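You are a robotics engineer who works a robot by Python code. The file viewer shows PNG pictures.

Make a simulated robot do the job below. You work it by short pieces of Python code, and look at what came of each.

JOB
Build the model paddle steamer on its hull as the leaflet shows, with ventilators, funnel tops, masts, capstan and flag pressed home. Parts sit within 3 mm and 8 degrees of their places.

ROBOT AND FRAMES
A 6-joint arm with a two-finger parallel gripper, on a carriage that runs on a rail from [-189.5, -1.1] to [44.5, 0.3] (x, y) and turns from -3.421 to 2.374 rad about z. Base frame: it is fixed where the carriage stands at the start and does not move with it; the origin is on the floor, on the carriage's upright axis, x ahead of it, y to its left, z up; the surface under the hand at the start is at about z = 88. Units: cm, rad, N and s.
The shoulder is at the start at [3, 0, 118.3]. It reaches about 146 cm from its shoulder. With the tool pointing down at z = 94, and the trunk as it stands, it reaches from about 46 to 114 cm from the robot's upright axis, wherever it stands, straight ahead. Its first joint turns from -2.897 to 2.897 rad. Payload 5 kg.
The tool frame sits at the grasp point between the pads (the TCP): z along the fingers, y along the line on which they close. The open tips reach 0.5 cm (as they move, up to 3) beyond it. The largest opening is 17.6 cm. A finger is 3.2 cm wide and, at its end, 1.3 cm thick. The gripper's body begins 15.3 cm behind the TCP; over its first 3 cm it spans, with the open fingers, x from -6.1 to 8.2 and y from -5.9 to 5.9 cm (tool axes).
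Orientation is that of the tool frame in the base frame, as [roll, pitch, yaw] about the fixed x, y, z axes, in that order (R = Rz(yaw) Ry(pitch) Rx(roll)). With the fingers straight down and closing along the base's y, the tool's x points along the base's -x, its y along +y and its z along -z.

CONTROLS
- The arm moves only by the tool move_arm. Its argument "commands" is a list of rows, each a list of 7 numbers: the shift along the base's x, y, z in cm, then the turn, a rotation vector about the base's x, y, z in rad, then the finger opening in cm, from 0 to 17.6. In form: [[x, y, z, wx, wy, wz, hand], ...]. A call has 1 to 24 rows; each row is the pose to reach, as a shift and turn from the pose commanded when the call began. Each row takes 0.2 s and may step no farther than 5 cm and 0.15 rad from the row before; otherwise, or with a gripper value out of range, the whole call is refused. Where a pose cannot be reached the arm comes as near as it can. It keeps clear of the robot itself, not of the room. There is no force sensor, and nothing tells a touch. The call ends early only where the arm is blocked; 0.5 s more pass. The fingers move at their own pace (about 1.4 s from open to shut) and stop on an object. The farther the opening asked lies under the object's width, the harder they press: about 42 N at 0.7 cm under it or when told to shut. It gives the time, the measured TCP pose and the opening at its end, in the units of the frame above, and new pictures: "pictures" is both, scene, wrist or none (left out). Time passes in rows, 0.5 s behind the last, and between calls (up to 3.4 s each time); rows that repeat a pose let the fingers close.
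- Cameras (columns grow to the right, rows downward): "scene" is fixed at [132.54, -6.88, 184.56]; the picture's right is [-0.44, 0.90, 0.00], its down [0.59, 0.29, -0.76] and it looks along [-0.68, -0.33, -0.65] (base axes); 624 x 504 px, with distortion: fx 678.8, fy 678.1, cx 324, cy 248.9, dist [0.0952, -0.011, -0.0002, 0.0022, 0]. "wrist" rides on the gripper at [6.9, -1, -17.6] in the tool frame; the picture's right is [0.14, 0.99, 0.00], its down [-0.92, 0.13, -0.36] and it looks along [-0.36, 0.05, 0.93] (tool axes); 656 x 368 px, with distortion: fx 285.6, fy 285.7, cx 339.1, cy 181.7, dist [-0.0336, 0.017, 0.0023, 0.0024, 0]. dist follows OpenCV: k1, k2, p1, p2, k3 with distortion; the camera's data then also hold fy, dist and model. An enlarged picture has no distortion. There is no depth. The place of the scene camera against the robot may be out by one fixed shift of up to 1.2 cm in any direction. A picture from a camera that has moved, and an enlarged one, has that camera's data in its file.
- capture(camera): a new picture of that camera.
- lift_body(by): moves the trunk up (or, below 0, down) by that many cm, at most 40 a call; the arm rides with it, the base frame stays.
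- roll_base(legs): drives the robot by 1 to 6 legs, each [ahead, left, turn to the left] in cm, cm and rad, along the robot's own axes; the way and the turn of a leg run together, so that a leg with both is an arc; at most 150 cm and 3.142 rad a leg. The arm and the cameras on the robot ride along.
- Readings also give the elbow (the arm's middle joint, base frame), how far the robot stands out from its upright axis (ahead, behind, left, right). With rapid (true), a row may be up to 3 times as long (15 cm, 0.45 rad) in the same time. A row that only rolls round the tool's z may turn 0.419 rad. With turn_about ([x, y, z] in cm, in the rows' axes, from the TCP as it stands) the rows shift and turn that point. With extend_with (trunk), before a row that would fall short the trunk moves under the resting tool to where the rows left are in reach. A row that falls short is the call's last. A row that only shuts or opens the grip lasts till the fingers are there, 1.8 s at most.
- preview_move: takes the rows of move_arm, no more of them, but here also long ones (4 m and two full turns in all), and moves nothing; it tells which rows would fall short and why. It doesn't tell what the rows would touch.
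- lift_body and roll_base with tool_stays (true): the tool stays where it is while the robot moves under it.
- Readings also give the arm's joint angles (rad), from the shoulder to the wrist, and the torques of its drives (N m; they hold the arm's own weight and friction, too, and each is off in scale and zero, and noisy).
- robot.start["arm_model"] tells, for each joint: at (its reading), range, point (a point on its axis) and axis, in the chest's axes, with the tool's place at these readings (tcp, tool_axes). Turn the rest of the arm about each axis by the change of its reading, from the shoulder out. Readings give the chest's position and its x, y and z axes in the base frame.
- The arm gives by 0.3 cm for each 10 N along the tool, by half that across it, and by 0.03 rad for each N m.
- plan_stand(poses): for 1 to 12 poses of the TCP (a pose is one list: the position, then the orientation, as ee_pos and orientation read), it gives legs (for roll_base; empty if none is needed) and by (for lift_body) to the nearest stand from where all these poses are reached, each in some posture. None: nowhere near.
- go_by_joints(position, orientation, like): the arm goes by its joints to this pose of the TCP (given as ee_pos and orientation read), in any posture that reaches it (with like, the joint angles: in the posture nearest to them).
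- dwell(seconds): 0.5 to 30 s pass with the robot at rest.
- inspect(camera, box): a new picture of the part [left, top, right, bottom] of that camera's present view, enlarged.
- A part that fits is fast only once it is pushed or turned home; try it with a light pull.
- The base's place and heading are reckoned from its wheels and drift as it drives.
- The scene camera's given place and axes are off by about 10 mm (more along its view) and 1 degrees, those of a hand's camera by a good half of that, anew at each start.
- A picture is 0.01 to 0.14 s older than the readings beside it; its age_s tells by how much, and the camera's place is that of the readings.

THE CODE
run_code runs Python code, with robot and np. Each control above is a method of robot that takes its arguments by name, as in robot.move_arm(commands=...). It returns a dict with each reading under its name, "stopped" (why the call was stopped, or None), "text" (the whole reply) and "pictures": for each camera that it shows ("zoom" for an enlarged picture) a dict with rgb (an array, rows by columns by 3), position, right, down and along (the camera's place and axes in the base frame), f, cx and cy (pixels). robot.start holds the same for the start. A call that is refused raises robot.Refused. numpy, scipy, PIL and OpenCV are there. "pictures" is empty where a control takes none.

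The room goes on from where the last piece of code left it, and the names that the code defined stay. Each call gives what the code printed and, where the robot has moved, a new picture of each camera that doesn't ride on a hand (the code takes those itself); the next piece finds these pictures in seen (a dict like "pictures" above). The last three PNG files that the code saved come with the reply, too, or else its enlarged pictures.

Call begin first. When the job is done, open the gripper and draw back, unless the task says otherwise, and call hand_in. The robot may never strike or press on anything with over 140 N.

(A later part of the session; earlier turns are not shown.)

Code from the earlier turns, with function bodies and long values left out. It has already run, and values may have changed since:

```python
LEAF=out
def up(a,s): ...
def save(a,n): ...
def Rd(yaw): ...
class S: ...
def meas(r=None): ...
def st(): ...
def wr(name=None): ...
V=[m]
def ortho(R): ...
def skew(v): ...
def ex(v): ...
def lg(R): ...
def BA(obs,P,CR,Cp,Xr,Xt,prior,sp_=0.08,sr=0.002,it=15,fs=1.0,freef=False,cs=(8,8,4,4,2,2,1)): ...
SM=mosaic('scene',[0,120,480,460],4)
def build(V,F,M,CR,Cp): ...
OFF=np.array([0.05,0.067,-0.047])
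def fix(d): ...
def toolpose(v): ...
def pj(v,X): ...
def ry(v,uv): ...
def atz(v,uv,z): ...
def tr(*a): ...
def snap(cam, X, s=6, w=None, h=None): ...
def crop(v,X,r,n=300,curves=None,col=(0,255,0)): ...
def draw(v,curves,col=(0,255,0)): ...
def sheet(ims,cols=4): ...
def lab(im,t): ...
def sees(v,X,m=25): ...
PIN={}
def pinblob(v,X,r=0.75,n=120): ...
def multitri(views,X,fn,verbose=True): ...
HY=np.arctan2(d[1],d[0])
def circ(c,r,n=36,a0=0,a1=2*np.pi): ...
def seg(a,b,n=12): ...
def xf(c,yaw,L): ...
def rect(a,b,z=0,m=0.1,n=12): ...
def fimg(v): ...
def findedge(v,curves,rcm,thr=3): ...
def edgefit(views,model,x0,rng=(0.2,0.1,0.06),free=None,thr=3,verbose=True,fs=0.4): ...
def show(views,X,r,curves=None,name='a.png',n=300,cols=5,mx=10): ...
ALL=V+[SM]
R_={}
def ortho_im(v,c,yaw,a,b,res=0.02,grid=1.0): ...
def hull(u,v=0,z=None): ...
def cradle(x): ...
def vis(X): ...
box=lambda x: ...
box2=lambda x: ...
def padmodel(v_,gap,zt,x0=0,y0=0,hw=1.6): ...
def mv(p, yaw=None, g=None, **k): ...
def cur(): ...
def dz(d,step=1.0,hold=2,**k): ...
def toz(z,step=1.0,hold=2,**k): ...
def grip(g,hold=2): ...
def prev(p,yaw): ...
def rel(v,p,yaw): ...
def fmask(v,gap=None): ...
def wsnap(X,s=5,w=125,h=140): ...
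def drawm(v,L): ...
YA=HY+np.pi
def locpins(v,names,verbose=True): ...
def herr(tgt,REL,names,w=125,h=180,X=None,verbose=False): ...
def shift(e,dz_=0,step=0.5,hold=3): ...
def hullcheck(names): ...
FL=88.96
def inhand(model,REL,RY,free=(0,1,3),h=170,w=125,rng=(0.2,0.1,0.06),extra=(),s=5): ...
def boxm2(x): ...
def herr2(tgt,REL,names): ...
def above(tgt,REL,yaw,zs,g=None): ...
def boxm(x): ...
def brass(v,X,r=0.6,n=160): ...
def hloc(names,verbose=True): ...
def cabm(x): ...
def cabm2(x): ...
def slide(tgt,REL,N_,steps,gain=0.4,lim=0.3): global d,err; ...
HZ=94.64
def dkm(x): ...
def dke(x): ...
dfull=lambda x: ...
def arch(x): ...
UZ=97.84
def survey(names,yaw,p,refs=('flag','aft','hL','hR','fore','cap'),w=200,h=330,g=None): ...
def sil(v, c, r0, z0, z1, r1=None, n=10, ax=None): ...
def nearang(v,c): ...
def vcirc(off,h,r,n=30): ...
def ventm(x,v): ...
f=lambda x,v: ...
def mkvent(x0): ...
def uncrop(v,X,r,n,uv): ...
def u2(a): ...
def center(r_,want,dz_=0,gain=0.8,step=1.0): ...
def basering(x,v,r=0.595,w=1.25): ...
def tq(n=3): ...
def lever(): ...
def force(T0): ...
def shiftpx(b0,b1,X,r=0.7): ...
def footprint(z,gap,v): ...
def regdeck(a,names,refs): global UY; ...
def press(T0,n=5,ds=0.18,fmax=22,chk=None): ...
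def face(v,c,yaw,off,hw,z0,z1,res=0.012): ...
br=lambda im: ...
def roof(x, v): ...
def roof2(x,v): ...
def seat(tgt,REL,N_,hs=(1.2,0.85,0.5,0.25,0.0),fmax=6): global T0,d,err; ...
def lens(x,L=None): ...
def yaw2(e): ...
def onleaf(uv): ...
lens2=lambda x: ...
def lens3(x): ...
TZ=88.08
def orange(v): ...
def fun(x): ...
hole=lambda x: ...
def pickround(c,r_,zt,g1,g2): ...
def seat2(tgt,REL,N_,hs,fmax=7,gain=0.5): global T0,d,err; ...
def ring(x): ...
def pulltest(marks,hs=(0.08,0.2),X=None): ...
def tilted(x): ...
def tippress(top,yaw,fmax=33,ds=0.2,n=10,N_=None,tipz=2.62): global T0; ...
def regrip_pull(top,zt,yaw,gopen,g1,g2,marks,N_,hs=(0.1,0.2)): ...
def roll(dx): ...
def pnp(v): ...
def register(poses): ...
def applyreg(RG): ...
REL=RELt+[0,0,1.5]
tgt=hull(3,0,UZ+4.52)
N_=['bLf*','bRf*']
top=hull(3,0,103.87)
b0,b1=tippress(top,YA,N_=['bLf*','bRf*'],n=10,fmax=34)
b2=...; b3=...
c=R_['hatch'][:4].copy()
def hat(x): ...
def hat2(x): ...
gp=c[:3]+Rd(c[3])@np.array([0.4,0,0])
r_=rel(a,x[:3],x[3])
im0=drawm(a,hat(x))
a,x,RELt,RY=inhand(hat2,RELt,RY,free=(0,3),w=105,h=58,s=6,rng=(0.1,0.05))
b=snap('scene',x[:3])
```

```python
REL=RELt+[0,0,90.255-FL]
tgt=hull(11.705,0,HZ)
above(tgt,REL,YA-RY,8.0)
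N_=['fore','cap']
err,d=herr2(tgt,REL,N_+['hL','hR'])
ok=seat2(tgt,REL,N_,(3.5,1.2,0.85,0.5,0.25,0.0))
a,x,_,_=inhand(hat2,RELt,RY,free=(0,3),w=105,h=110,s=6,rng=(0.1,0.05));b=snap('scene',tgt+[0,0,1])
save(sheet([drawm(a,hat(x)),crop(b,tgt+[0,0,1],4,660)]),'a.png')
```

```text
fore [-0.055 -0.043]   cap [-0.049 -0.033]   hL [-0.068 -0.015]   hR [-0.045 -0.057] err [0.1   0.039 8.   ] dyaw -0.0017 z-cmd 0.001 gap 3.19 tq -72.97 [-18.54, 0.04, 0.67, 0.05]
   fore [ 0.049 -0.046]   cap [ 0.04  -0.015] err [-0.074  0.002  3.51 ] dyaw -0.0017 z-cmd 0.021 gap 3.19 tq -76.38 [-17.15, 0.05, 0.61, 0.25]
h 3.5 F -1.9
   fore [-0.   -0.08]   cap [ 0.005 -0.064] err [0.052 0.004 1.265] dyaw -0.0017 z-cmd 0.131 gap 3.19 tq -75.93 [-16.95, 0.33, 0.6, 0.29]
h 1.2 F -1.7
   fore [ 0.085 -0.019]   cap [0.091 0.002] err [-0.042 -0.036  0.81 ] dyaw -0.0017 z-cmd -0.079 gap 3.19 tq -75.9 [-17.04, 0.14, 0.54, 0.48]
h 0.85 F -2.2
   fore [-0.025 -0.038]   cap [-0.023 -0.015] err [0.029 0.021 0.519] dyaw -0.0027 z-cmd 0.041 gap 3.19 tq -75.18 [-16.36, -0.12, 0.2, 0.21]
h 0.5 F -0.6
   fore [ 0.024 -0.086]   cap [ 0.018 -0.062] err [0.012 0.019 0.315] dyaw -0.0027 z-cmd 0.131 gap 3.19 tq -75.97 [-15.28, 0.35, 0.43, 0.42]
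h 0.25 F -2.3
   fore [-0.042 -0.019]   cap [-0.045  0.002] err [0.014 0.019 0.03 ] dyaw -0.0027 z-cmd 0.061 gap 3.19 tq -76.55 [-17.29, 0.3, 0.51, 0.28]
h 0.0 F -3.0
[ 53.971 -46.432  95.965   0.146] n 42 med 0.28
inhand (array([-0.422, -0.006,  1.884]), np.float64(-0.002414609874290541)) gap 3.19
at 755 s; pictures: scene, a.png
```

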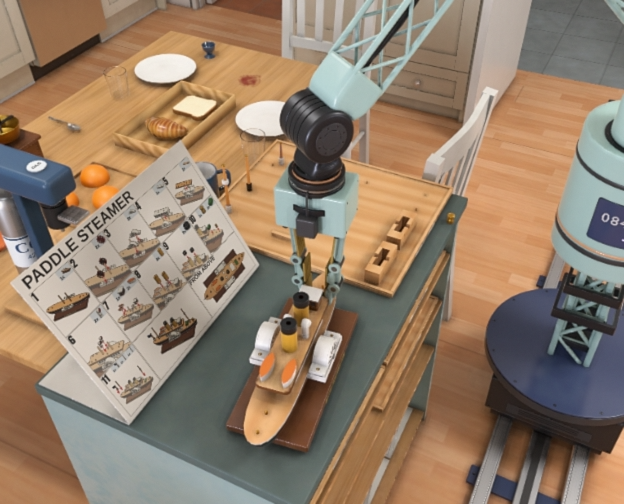

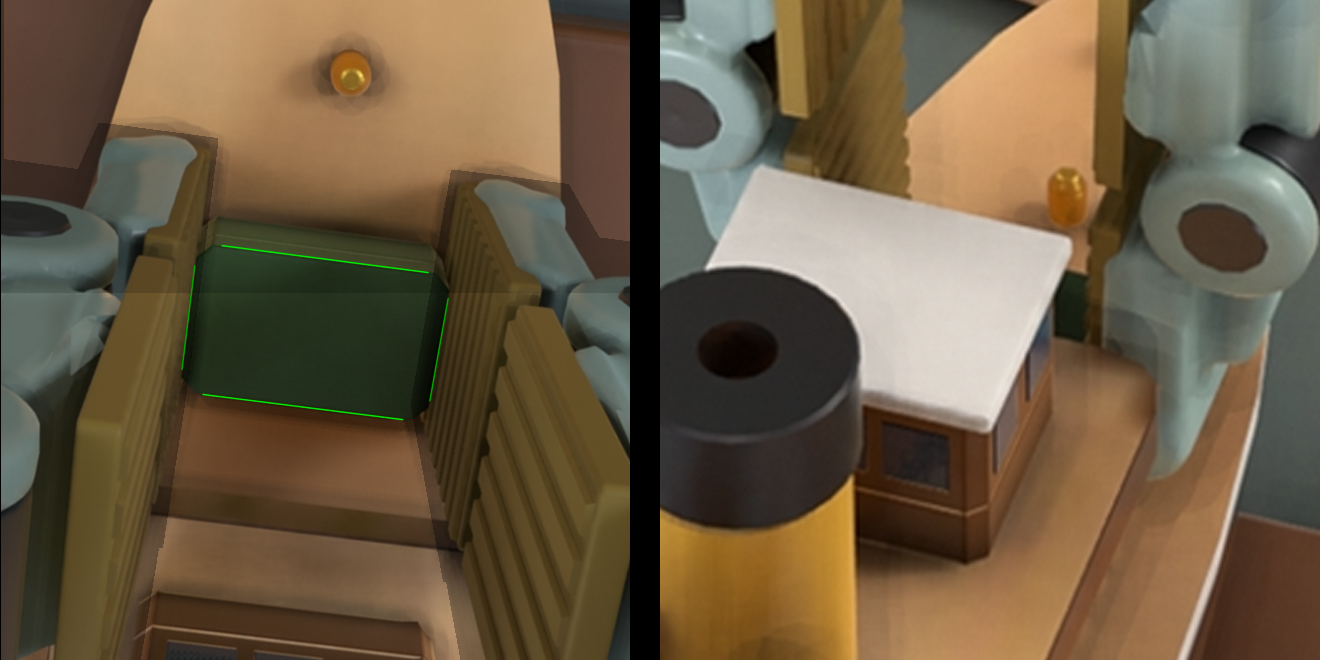

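```python
T0=tq(4);dz(-0.22,hold=2);print('F',force(T0));dz(0.17,hold=1)
grip(4.0);toz(105,step=1);toz(112,step=3)
def capm(x,v):
    c=np.array([x[0],x[1],x[2]]);a=nearang(v,c)
    return [circ(c+[0,0,x[3]],x[4],16,a+np.pi-1.3,a+np.pi+1.3),circ(c,x[5],12,a-1.2,a+1.2)]+sil(v,c,x[5],0.15,0.7,n=5)
vs=[V[i] for i in (8,11,16,17,19)]+[SM]
cp=edgefit(vs,capm,[14.0,-33.72,TZ,2.1,0.8,0.8],free=[0,1,3,4,5],rng=(0.2,0.1,0.06))
save(sheet([crop(v,cp[:3]+[0,0,1],2,300,capm(cp,v)) for v in vs],6),'b.png')
mv([30,-42,112],-np.pi/2,g=2.6)
mv([cp[0],cp[1],106]);toz(96,step=2.5,hold=3);st()
a=wsnap(cp[:3]+[0,0,1],s=6,w=105,h=110)
x=edgefit([a],capm,cp,free=[0,1],rng=(0.2,0.1,0.06));r_=rel(a,x[:3],0);print(r_)
b=snap('scene',cp[:3]+[0,0,3],s=5)
save(sheet([drawm(a,capm(x,a)+footprint(TZ+0.7,2.6,a)),b['rgb']]),'a.png')
```

```text
F 5.181086719600659
gap 3.95
[ 14.128 -33.616  88.08    2.002   0.786   0.777] n 229 med 0.26
cmd [ 14.078 -33.683  96.047] yaw -1.571 err [ 0.132  0.153 -0.037] rot [ 0.003 -0.005  0.004] gap 2.59 tq [-4.64, -48.37, 3.23, -5.89, 0.05, 0.37, 0.24] q [0.815, 0.456, 0.0, 2.487, 0.023, 0.197, 0.731] chest [-20.8, -0.07, 118.31]
[ 14.139 -33.565  88.08    2.002   0.786   0.777] n 38 med 0.57
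(array([-0.016, -0.066,  7.925]), np.float64(1.566592653589793))
at 769 s; pictures: scene, b.png, a.png
```

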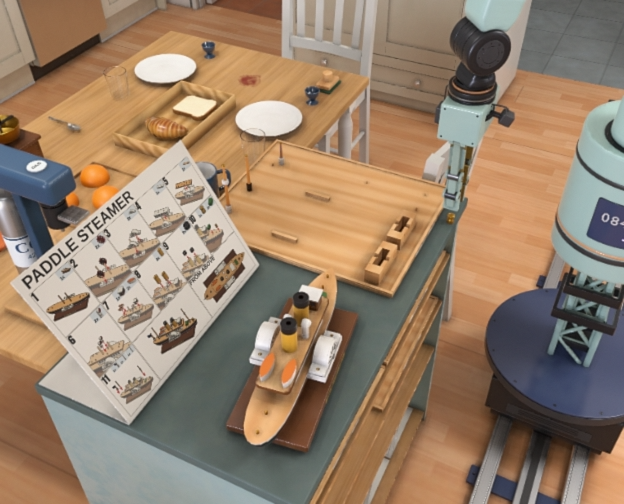

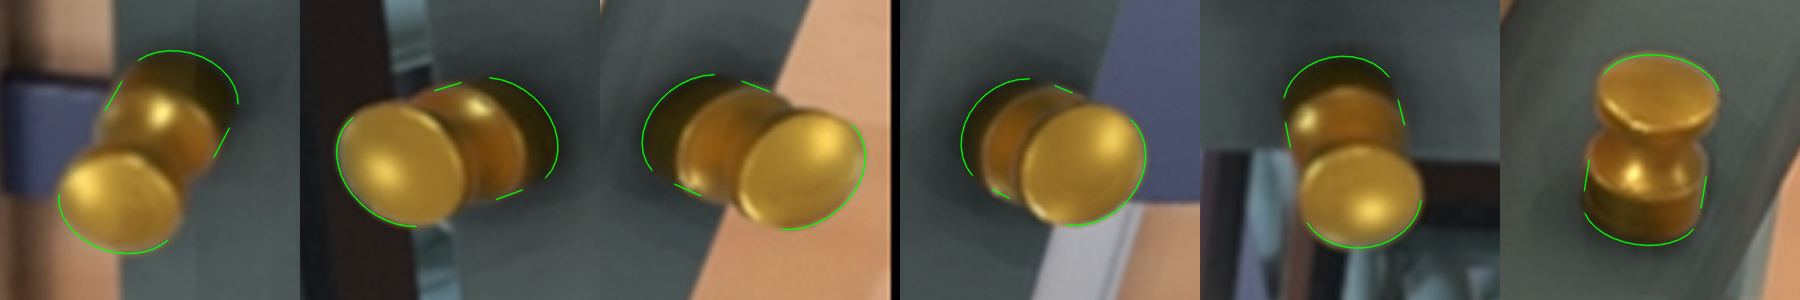

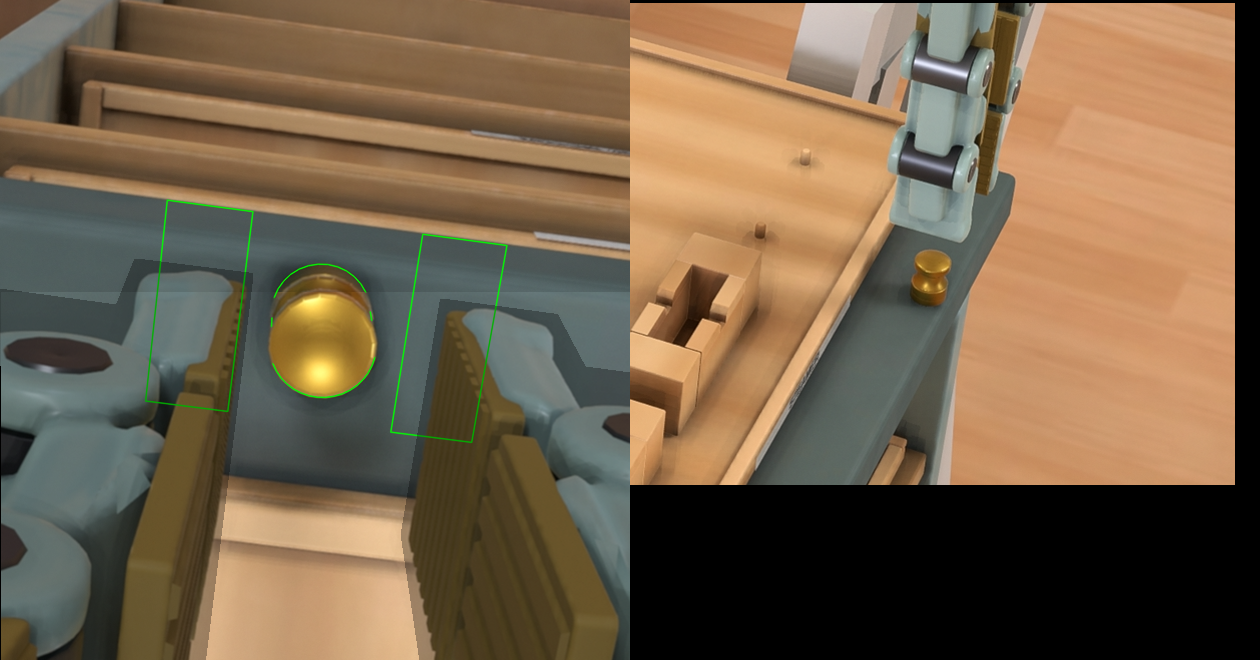

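```python
center(r_[0],(0.0,-0.005),TZ+0.35+2.78-cur()[2],step=0.8);st()
a=wsnap(cp[:3]+[0,0,1],s=6,w=105,h=58);x=edgefit([a],capm,x,free=[0,1],rng=(0.2,0.1,0.06));r_=rel(a,x[:3],0);print(r_)
im0=drawm(a,capm(x,a))
assert abs(r_[0][1])<0.2
grip(2.0);grip(1.05,hold=3)
a=wsnap(cp[:3]+[0,0,1],s=6,w=105,h=58);x=edgefit([a],capm,x,free=[0,1],rng=(0.15,0.08,0.05));REL,_=rel(a,x[:3],0);print(REL)
toz(93.5,step=0.5);toz(108,step=2.5)
tp,tR=meas();a=wsnap(tp+tR@REL+[0,0,1],s=6,w=105,h=58);tp,tR=toolpose(a)
x=edgefit([a],capm,[*(tp+tR@REL),*cp[3:]],free=[0,1],rng=(0.1,0.05));print(rel(a,x[:3],0))
b=snap('scene',x[:3])
save(sheet([im0,drawm(a,capm(x,a)),crop(b,x[:3]+[0,0,1],3,500,capm(x,b))]),'a.png')
```

```text
cmd [ 14.029 -33.695  91.257] yaw -1.571 err [ 0.021 -0.095 -0.077] rot [ 0.001 -0.005  0.004] gap 2.59 tq [-4.58, -51.16, 2.67, -2.97, 0.15, 0.66, 0.17] q [0.819, 0.557, 0.0, 2.506, 0.054, 0.077, 0.698] chest [-20.8, -0.09, 118.31]
[ 14.127 -33.655  88.08    2.002   0.786   0.777] n 40 med 0.59
(array([0.05 , 0.049, 3.115]), np.float64(1.566592653589793))
gap 1.97
gap 1.57
[ 14.074 -33.649  88.08    2.002   0.786   0.777] n 21 med 0.51
[ 0.052 -0.004  3.11 ]
[ 14.148 -33.616 104.985   2.002   0.786   0.777] n 21 med 0.22
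(array([ 0.055, -0.006,  3.11 ]), np.float64(1.566592653589793))
at 776 s; pictures: scene, a.png
```

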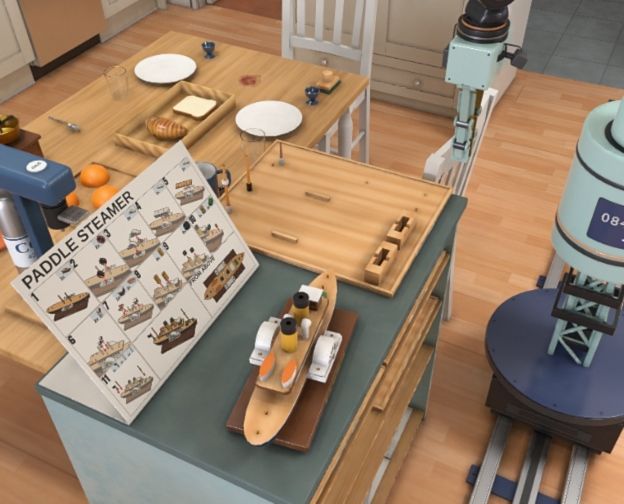

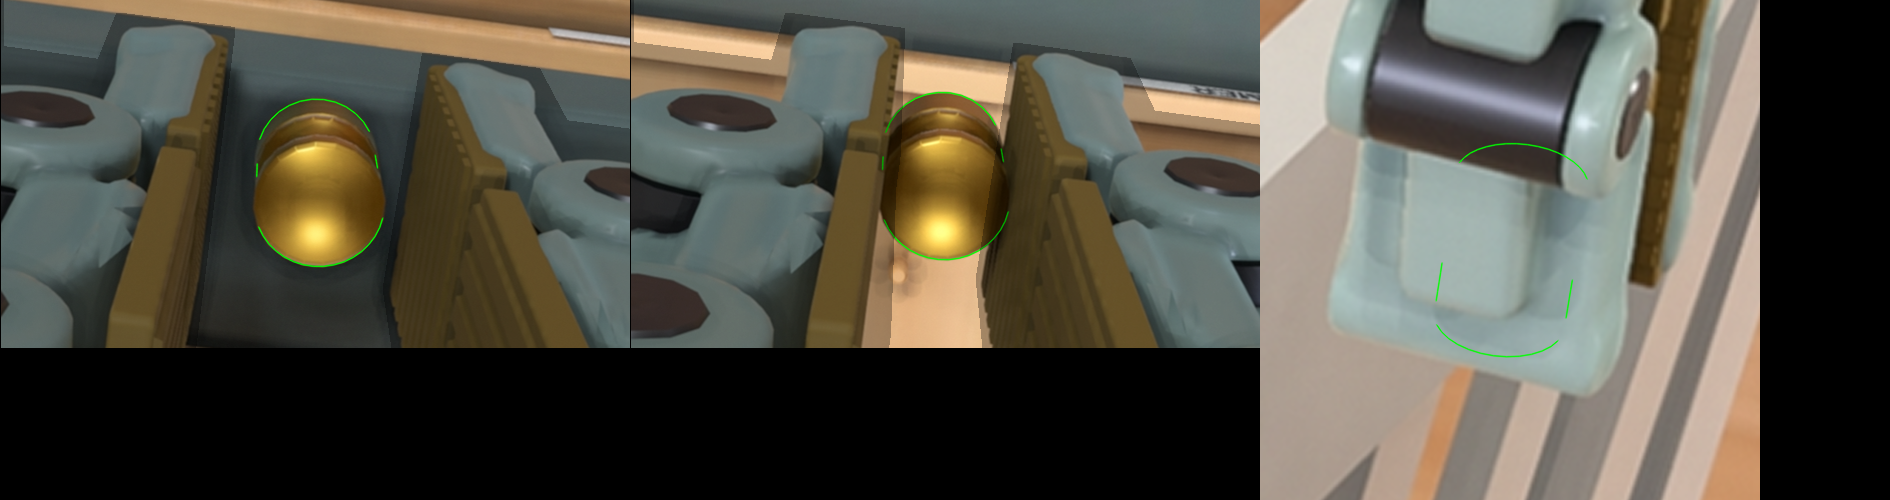

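```python
REL=rel(a,x[:3],0)[0];REL[2]=3.12
toz(111,step=3)
tgt=PIN['cap'].copy();tgt[2]=HZ
above(tgt,REL,HY,6.0)
N_=['fore']
err,d=herr2(tgt,REL,N_+['cap'])
ok=seat2(tgt,REL,N_,(1.2,0.85,0.5,0.25,0.0))
a=wsnap(tgt+[0,0,1],s=6,w=105,h=110);tp,tR=toolpose(a)
x=edgefit([a],capm,[*(tp+tR@REL),*cp[3:]],free=[0,1],rng=(0.1,0.05));print(rel(a,x[:3],0))
b=snap('scene',tgt+[0,0,1])
save(sheet([drawm(a,capm(x,a)),crop(b,tgt+[0,0,1],3,660)]),'a.png')
```

```text
fore [ 0.046 -0.014]   cap [0.027 0.008] err [0.007 0.042 6.095] dyaw 0.0054 z-cmd 0.190 gap 1.57 tq -70.15 [-17.55, 0.27, 0.6, 0.14]
   fore [ 0.008 -0.105] err [-0.017  0.056  1.195] dyaw 0.0054 z-cmd -0.010 gap 1.57 tq -71.65 [-15.53, 0.22, 0.52, 0.21]
h 1.2 F -2.5
   fore [-0.004 -0.041] err [0.025 0.008 0.87 ] dyaw 0.0054 z-cmd 0.040 gap 1.57 tq -73.28 [-14.5, 0.33, 0.52, 0.36]
h 0.85 F -3.6
   fore [0.032 0.026] err [ 0.025 -0.05   0.52 ] dyaw 0.0054 z-cmd 0.040 gap 1.57 tq -72.96 [-16.4, -0.07, -0.03, 0.36]
h 0.5 F -2.7
   fore [-0.013  0.018] err [ 0.019 -0.022  0.32 ] dyaw 0.0054 z-cmd 0.140 gap 1.57 tq -72.44 [-17.35, 0.39, 0.2, 0.25]
h 0.25 F -2.2
   fore [ 0.05  -0.051] err [-0.03   0.017 -0.01 ] dyaw 0.0054 z-cmd -0.020 gap 1.57 tq -72.95 [-17.96, 0.1, -0.44, 0.46]
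h 0.0 F -3.1
[ 47.986 -47.381  94.63    2.002   0.786   0.777] n 21 med 0.4
(array([ 0.067, -0.003,  3.12 ]), np.float64(2.987592653589793))
at 794 s; pictures: scene, a.png
```

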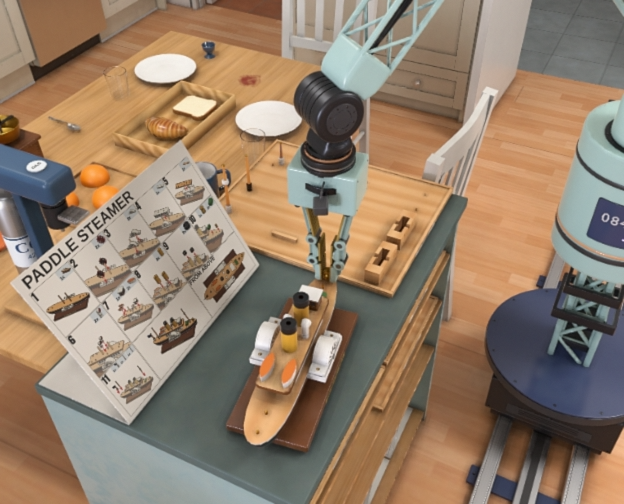

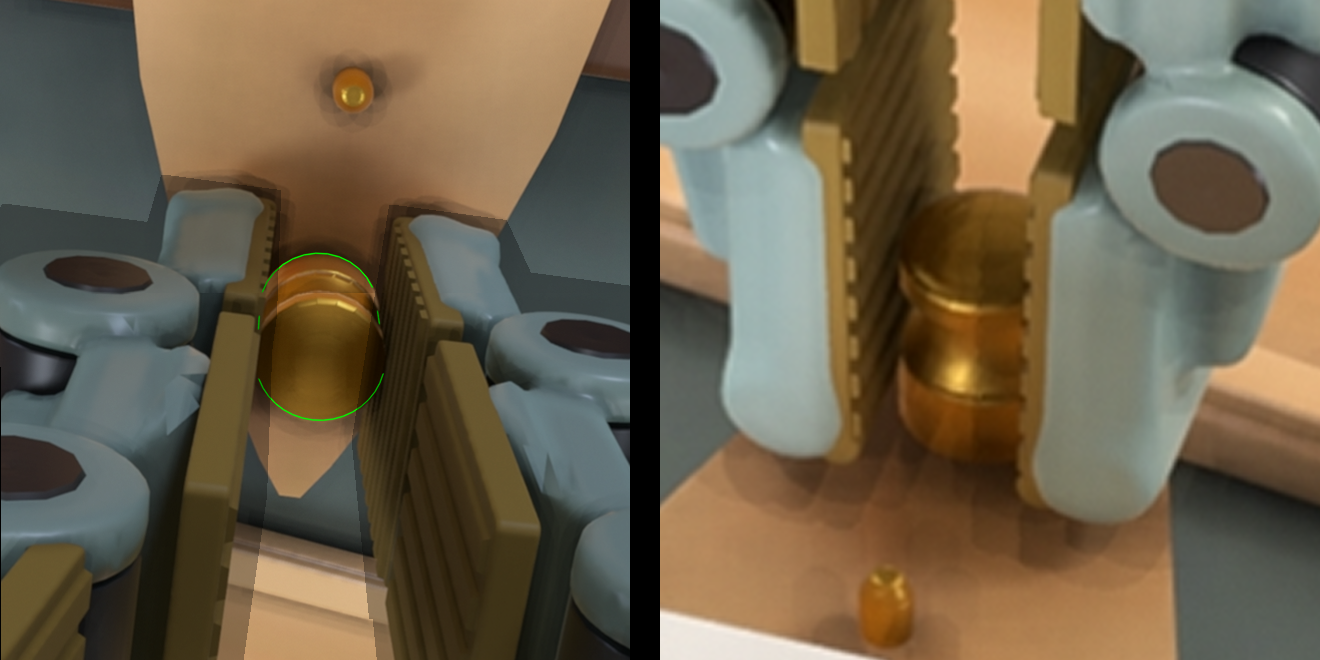

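```python
def tippress(top,yaw,fmax=30,ds=0.2,n=10,N_=None,tipz=2.62,watch=None,start=0.8):
    global T0
    grip(0.0)
    mv([top[0],top[1],cur()[2]],yaw);toz(top[2]+tipz+start,step=1.5,hold=3)
    if N_:
        e,_=herr2(top,np.array([0,0,tipz]),N_);shift(e*0.7,-0.25)
    T0=tq(4);w0=snap('scene',watch,s=6)
    for i in range(n):
        dz(-ds,hold=2);F_=force(T0);w_=shiftpx(w0,snap('scene',watch,s=6),watch)[0]
        print('F %.1f'%F_,'cmd h %.2f'%(cur()[2]-tipz-top[2]),'meas h %.2f'%(meas()[0][2]-tipz-top[2]),(meas()[0]-cur())[:2],lg(meas()[1]@S.R.T),S.last['finger_gap'],'hull',w_)
        if F_>fmax or np.abs(w_).max()>0.08: break
    b1=snap('scene',top,s=6)
    toz(top[2]+tipz+0.5,step=0.4);toz(top[2]+tipz+3,step=1)
    return b1
dz(-0.03);grip(2.4);toz(101.5,step=0.8)
top=tgt+[0,0,2.1]
b1=tippress(top,HY,N_=['fore'],n=12,fmax=32,watch=PIN['flag'])
b2=snap('scene',top)
save(sheet([crop(b1,top,3,600),crop(b2,top,3,600)]),'a.png')
```

```text
gap 2.35
gap 0.0
   fore [0.047 0.042] err [ 0.024 -0.056  0.87 ] dyaw -0.0036 z-cmd 0.140 gap 0.0 tq -71.47 [-14.92, 0.16, 0.62, 0.37]
F 0.4 cmd h 0.35 meas h 0.31 [-0.037 -0.073] [ 0.001 -0.002 -0.004] 0.0 hull [0. 0.]
F 0.4 cmd h 0.15 meas h 0.19 [ 0.013 -0.003] [ 0.001 -0.002 -0.004] 0.0 hull [-0. -0.]
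F 0.3 cmd h -0.05 meas h -0.03 [0.083 0.017] [ 0.001 -0.002 -0.004] 0.0 hull [0. 0.]
F 5.0 cmd h -0.25 meas h -0.04 [0.083 0.017] [ 0.001 -0.003 -0.004] 0.0 hull [-0.  0.]
F 9.1 cmd h -0.45 meas h -0.06 [0.093 0.017] [-0.    -0.002 -0.004] 0.0 hull [-0. -0.]
F 14.9 cmd h -0.65 meas h -0.06 [0.083 0.007] [ 0.003 -0.002 -0.004] 0.0 hull [-0. -0.]
F 20.0 cmd h -0.85 meas h -0.07 [0.083 0.017] [-0.    -0.003 -0.004] 0.0 hull [-0. -0.]
F 24.3 cmd h -1.05 meas h -0.07 [0.093 0.017] [-0.    -0.002 -0.004] 0.0 hull [-0. -0.]
F 27.9 cmd h -1.25 meas h -0.08 [0.083 0.017] [-0.001 -0.003 -0.005] 0.0 hull [ 0.    -0.001]
F 33.2 cmd h -1.45 meas h -0.08 [0.083 0.017] [-0.001 -0.004 -0.003] 0.0 hull [ 0.    -0.001]
at 823 s; pictures: scene, a.png
```

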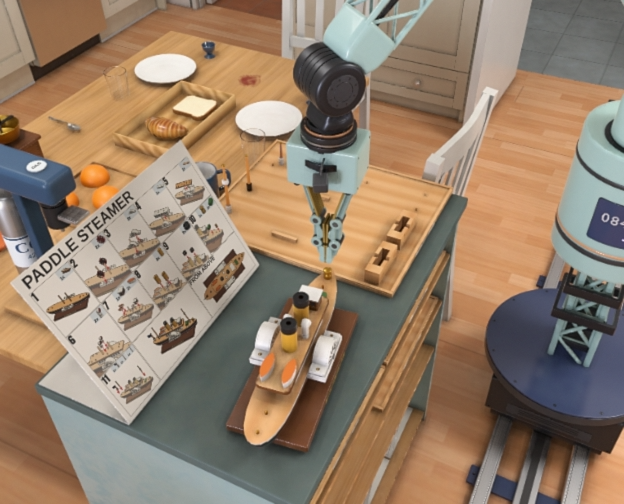

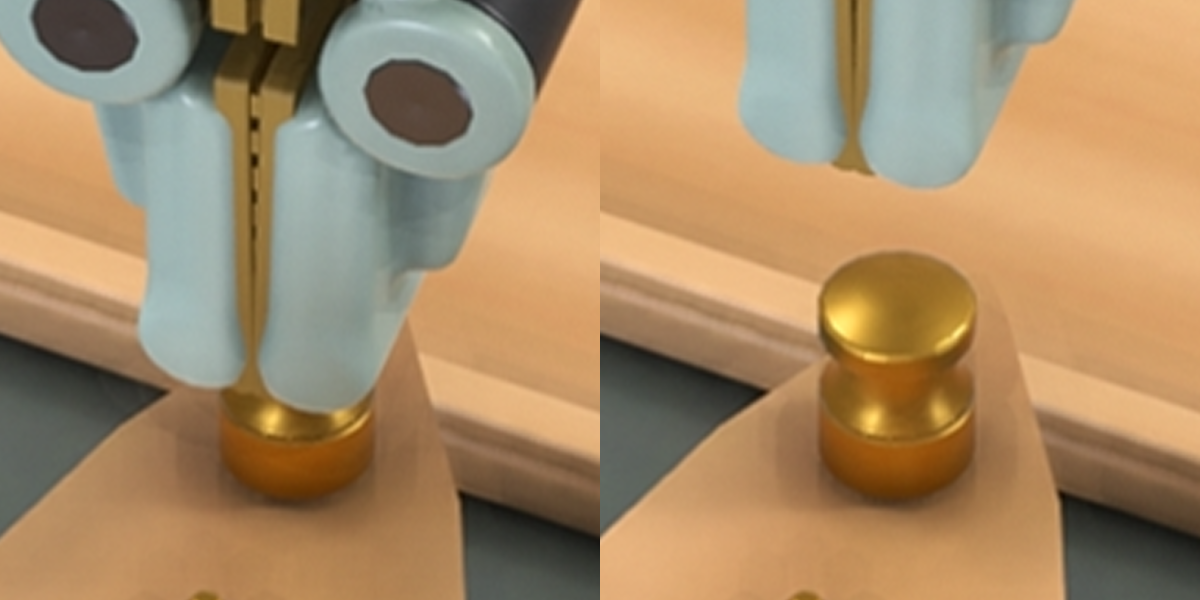

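```python
b2,b3=regrip_pull(top,HZ+3.15,HY,2.4,1.9,1.2,{'capstan':top-[0,0,0.8],'hull':PIN['fore']},['fore'],hs=(0.12,0.24))
toz(113,step=2.5)
save(sheet([b2['rgb'],b3['rgb']]),'a.png')
ims=[]
for n,h in (('foreT',13),('aftT',10),('flagT',6.5)):
    X=np.r_[R_[n][:2],FL+h/2];b=snap('scene',X);ims.append(crop(b,X,h/2*0.85,650))
save(sheet(ims),'b.png')
save(sheet([up(LEAF[960:1025,160:425],5),up(LEAF[1060:1260,60:400],3.2)],1),'c.png')
```

```text
gap 2.44
   fore [-0.022  0.002] err [0.062 0.015 1.86 ] dyaw -0.0046 z-cmd 0.120 gap 2.44 tq -71.88 [-16.7, 0.33, 0.4, 0.35]
   fore [-0.076 -0.044] err [0.058 0.007 0.01 ] dyaw -0.0046 z-cmd 0.020 gap 2.44 tq -72.0 [-15.68, 0.16, 0.47, 0.49]
gap 1.87
gap 1.53
pull 0.12 F -3.0 meas 0.02 {'capstan': array([-0.001, -0.   ], dtype=float32), 'hull': array([0., 0.], dtype=float32), 'finger': array([-0.001,  0.   ], dtype=float32)}
pull 0.24 F -0.7 meas 0.23 {'capstan': array([-0.012,  0.201], dtype=float32), 'hull': array([ 0., -0.], dtype=float32), 'finger': array([-0.013,  0.194], dtype=float32)}
gap 2.38
at 841 s; pictures: scene, a.png, b.png, c.png
```

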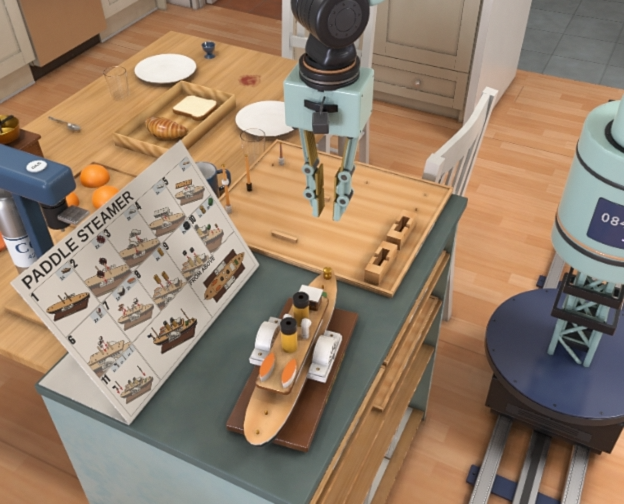

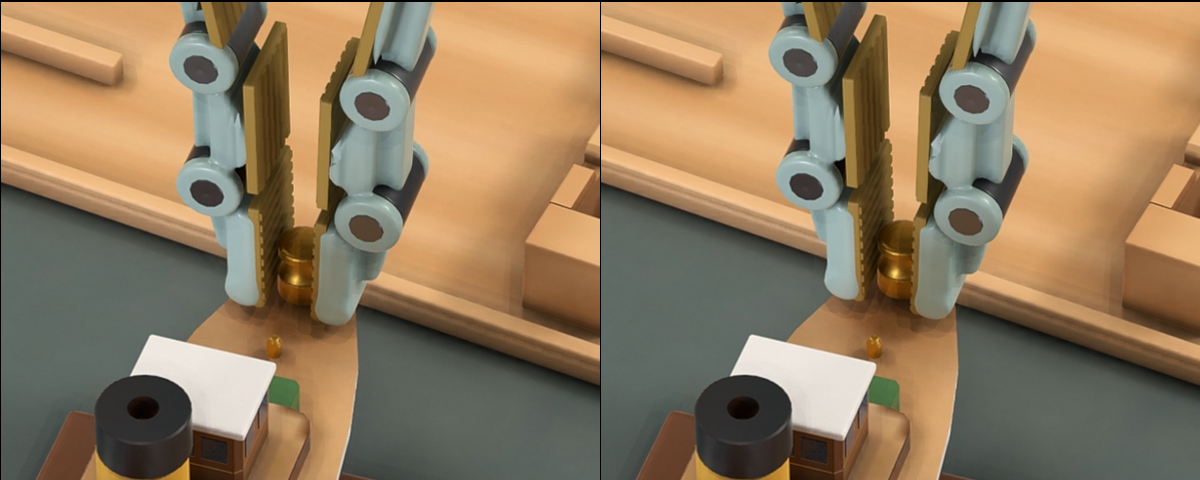

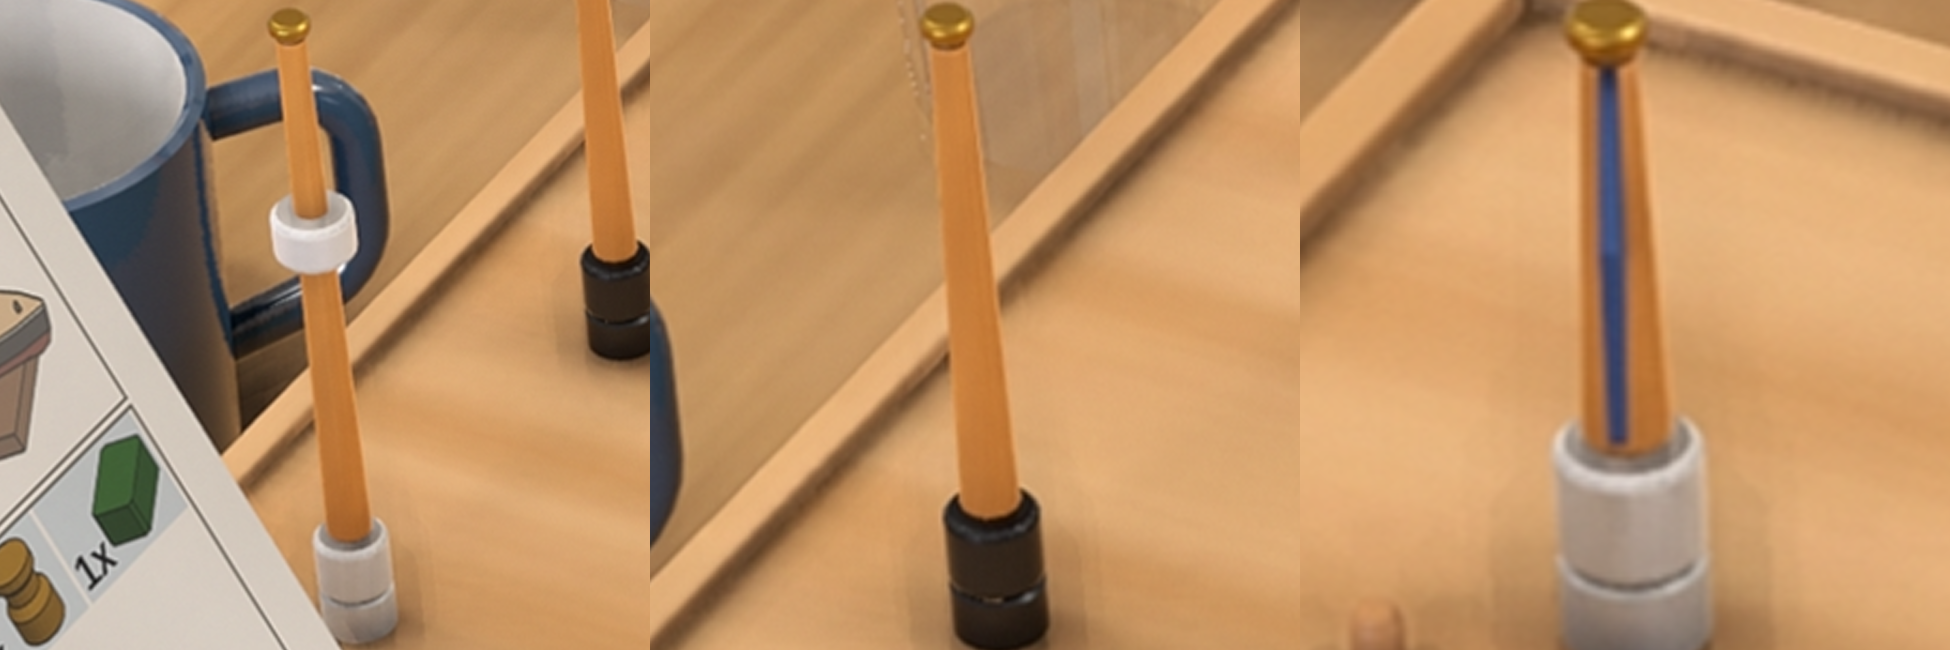

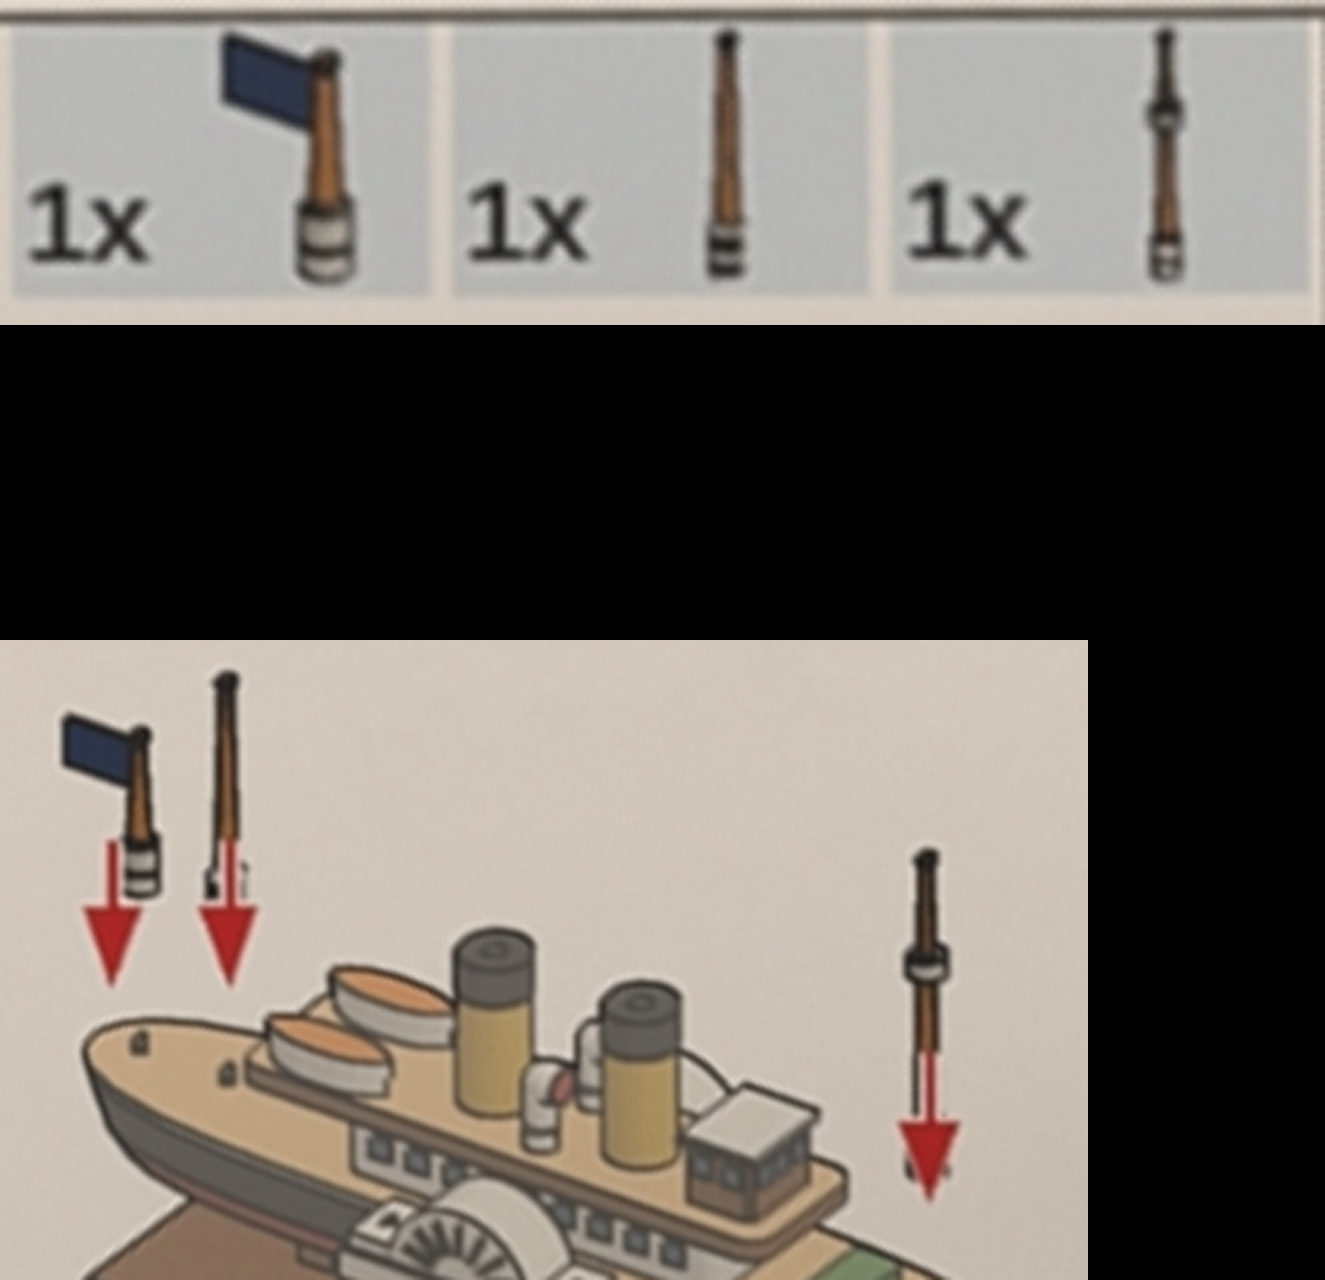

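```python
b=snap('scene',top);im0=crop(b,top,3,500,capm([*tgt,*cp[3:]],b))
b1=tippress(top,HY,N_=['fore'],n=12,fmax=34,watch=PIN['flag'],start=0.6)
def lightpull(top,zt,yaw,gopen,g1,g2,mark,N_,h=0.12,approach=1.8,fmark=None):
    grip(gopen)
    if approach:
        mv([top[0],top[1],cur()[2]],yaw);toz(zt+approach,step=1,hold=2)
        e,_=herr2(top,np.array([0,0,zt-top[2]]),N_);shift(e*0.6,-approach,step=0.6)
        e,_=herr2(top,np.array([0,0,zt-top[2]]),N_)
    grip(g1);grip(g2,hold=3);T0=tq(5)
    body=cur()+[3,0,17] if fmark is None else fmark
    b0=snap('scene',mark,s=6);c0=snap('scene',body,s=6)
    dz(h,step=0.1,hold=3);F_=(tq(5)[1]-T0[1])/lever()
    b1=snap('scene',mark,s=6);c1=snap('scene',body,s=6)
    print('pull F %.1f'%F_,'part',shiftpx(b0,b1,mark),'hand',shiftpx(c0,c1,body,2.0))
    grip(gopen,hold=3);F_=(tq(5)[1]-T0[1])/lever()
    b2=snap('scene',mark,s=6);c2=snap('scene',body,s=6)
    print('let go F %.1f'%F_,'part',shiftpx(b0,b2,mark),'hand',shiftpx(c0,c2,body,2.0))
    return b0,b2,crop(c0,body,2,480)
b2,b3,b4=lightpull(top,HZ+3.15,HY,2.4,1.9,1.2,top-[0,0,0.8],['fore'])
toz(103,step=1);b=snap('scene',top)
save(sheet([im0,b4,crop(b,top,3,500,capm([*tgt,*cp[3:]],b))]),'a.png')
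```

```text
gap 0.0
   fore [0.042 0.037] err [-0.045 -0.034  0.54 ] dyaw -0.0046 z-cmd -0.120 gap 0.0 tq -72.45 [-16.43, 0.22, 0.42, 0.23]
F -0.3 cmd h 0.15 meas h 0.11 [-0.035 -0.088] [ 0.004 -0.001 -0.005] 0.0 hull [0. 0.]
F 3.3 cmd h -0.05 meas h 0.09 [ 0.165 -0.108] [ 0.004 -0.001 -0.005] 0.0 hull [0. 0.]
F 7.6 cmd h -0.25 meas h 0.07 [ 0.165 -0.108] [ 0.004 -0.002 -0.005] 0.0 hull [ 0. -0.]
F 11.1 cmd h -0.45 meas h 0.06 [ 0.165 -0.108] [ 0.004 -0.002 -0.005] 0.0 hull [ 0. -0.]
F 14.6 cmd h -0.65 meas h 0.05 [ 0.165 -0.108] [ 0.004 -0.002 -0.005] 0.0 hull [0. 0.]
F 18.9 cmd h -0.85 meas h 0.05 [ 0.165 -0.108] [ 0.004 -0.004 -0.005] 0.0 hull [0. 0.]
F 23.8 cmd h -1.05 meas h 0.04 [ 0.165 -0.108] [ 0.002 -0.003 -0.005] 0.0 hull [0. 0.]
F 28.3 cmd h -1.25 meas h 0.04 [ 0.165 -0.108] [ 0.002 -0.003 -0.005] 0.0 hull [ 0. -0.]
F 32.9 cmd h -1.45 meas h 0.04 [ 0.165 -0.108] [ 0.002 -0.003 -0.005] 0.0 hull [0. 0.]
F 38.0 cmd h -1.65 meas h 0.01 [0.055 0.022] [ 0.002 -0.003 -0.005] 0.0 hull [0. 0.]
gap 2.4
   fore [-0.009  0.01 ] err [-0.021 -0.003  1.86 ] dyaw -0.0046 z-cmd 0.120 gap 2.4 tq -71.9 [-16.35, 0.1, 0.29, 0.28]
   fore [ 0.086 -0.014] err [ 0.006 -0.003  0.11 ] dyaw -0.0046 z-cmd 0.220 gap 2.4 tq -73.16 [-16.06, 0.08, 0.26, 0.37]
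gap 1.89
gap 1.57
pull F -1.6 part (array([-0.001,  0.   ], dtype=float32), 1.0) hand (array([-0.001, -0.005], dtype=float32), 1.0)
gap 2.36
let go F 1.2 part (array([ 0.021, -0.004], dtype=float32), 0.45) hand (array([-0.003,  0.078], dtype=float32), 1.0)
at 884 s; pictures: scene, a.png
```

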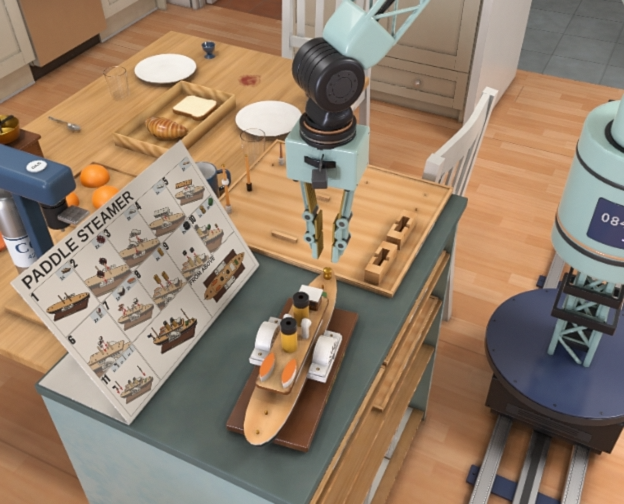

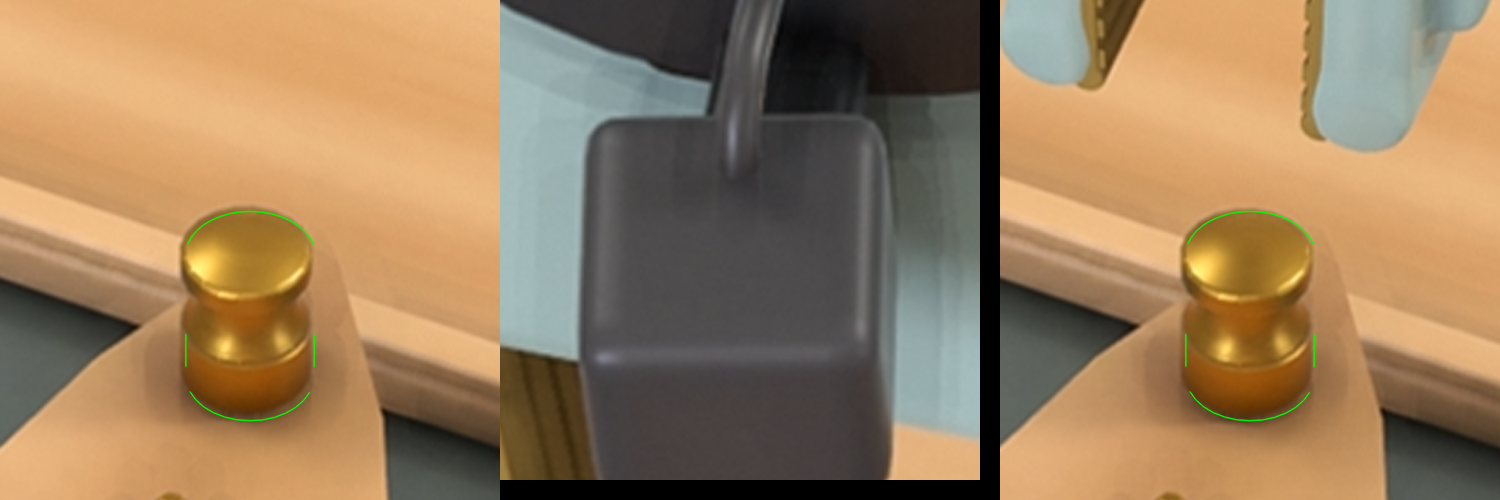

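```python
toz(114,step=3)
mv([28,-52,114],0.0,hold=3)
def roll(dx):
    c0=np.array(S.last['chest position'])
    r=robot.roll_base(legs=[[float(dx),float(dx*0.006),0.0]]);S.last=r;print(r['stopped'],r['robot x, y, heading'],r['chest position'])
    r=robot.dwell(seconds=1.0);S.last=r
    S.p,S.R=meas();S.p=S.p-OFF
roll(21)
RG=register([([48,-53,114],-0.8),([58,-50,115],-1.57),([66,-49,115],-0.8),([60,-48,115],0),([50,-52,114],0.3),([52,-54,114],-1.2)])
applyreg(RG)
print(np.mean([r[0]-r[2] for r in RG],0),np.mean([lg(r[1]@r[3].T) for r in RG],0))
save(wr()['rgb'],'a.png')
```

```text
None [-0.05, -0.05, -0.002] [0.17, -0.03, 118.32]
881 true-meas [-0.023  0.018 -0.07 ] [ 1.952  0.224 -2.145] true-cmd [-0.123 -0.022  0.02 ] [ 0.95  -0.18  -1.738]
933 true-meas [ 0.042 -0.02  -0.003] [-1.47   3.662 -0.217] true-cmd [-0.108  0.04   0.047] [-0.468  2.071  0.189]
641 true-meas [ 0.062 -0.019 -0.017] [-0.672  0.852 -1.979] true-cmd [-0.138  0.041  0.053] [ 4.005  1.776 -1.579]
637 true-meas [0.044 0.043 0.042] [-1.104  2.186  0.938] true-cmd [-0.106  0.033  0.052] [ 1.474 -2.821 -3.648]
469 true-meas [-0.123  0.123  0.021] [0.008 0.637 1.   ] true-cmd [-0.193  0.053  0.121] [-0.338 -3.655 -2.41 ]
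1099 true-meas [ 0.09  -0.021 -0.122] [0.73  0.267 0.295] true-cmd [-0.16  -0.051  0.078] [ 0.723  3.046 -0.295]
[-0.138  0.016  0.062] [ 0.    -0.     0.002]
[ 0.016  0.021 -0.025] [-0.     0.001 -0.   ]
at 906 s; pictures: scene, a.png
```

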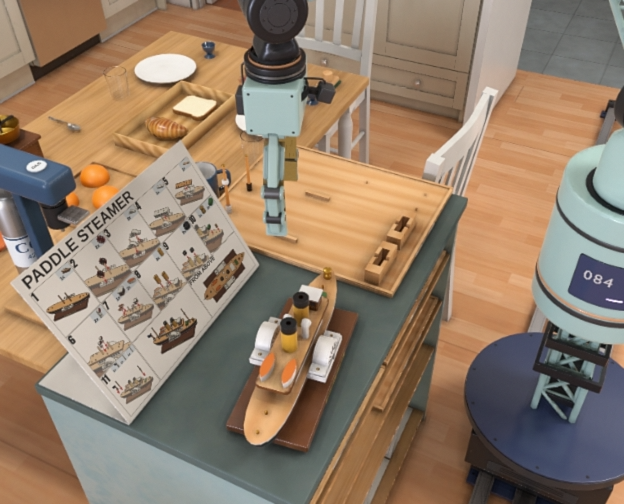

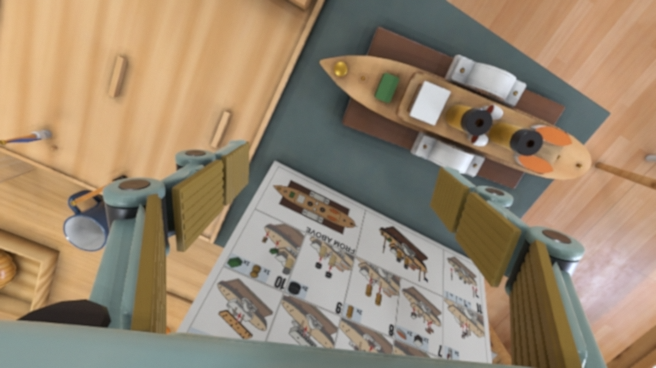

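```python
def mastm(x,v):
    c=np.array(x[:3]);a=nearang(v,c)
    return sil(v,c,x[3],0.1,1.65,n=10)+[circ(c,x[3],12,a-1.2,a+1.2)]
MS={}
ims=[]
for n in ('flagT','aftT','foreT'):
    X=np.r_[R_[n][:2],FL];vs=[v for v in ALL if sees(v,X+[0,0,1],20)]
    print(n,[ALL.index(v) if False else i for i,v in enumerate(ALL) if sees(v,X+[0,0,1],20)],end=' ')
    MS[n]=edgefit(vs,mastm,[*X,0.6],free=[0,1,3],rng=(0.15,0.08,0.05))
    ims+=[crop(v,X+[0,0,1],1.8,280,mastm(MS[n],v)) for v in (vs[:4]+vs[-1:])]
save(sheet(ims,5),'a.png')
pg,e_=tr((V[9],(1063,776)),(SM,np.array([763,124])/0.7));print('peg',pg,e_)
def flagm(x):
    return xf([*MS['flagT'][:2],FL],x[0],[seg([0.6,0,x[1]],[x[3]-0.1,0,x[1]]),seg([0.6,0,x[2]],[x[3]-0.1,0,x[2]]),seg([x[3],0,x[1]+0.1],[x[3],0,x[2]-0.1])])
X=MS['flagT'][:3]+[1.2,0.7,5]
vs=[v for v in V if sees(v,X,20)]
fl=edgefit(vs,flagm,[0.53,4.2,5.8,2.9],rng=(0.3,0.15,0.08,0.05))
show(ALL,X,3.2,flagm(fl),'b.png',mx=10);
```

```text
flagT [9, 12, 13, 14, 16, 26] [ 12.169 -77.34   88.96    0.64 ] n 180 med 0.27
aftT [11, 13, 14, 15, 22, 26] [ 24.683 -78.992  88.96    0.618] n 185 med 0.26
foreT [4, 9, 11, 13, 15, 18, 22, 26] [ 33.701 -78.943  88.96    0.645] n 197 med 0.48
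peg [ 14.007 -78.797  89.668] [array([0.6, 0. ]), array([0.5, 0.2])]
[0.49  3.785 5.926 2.995] n 180 med 0.25
at 906 s; pictures: a.png, b.png
```

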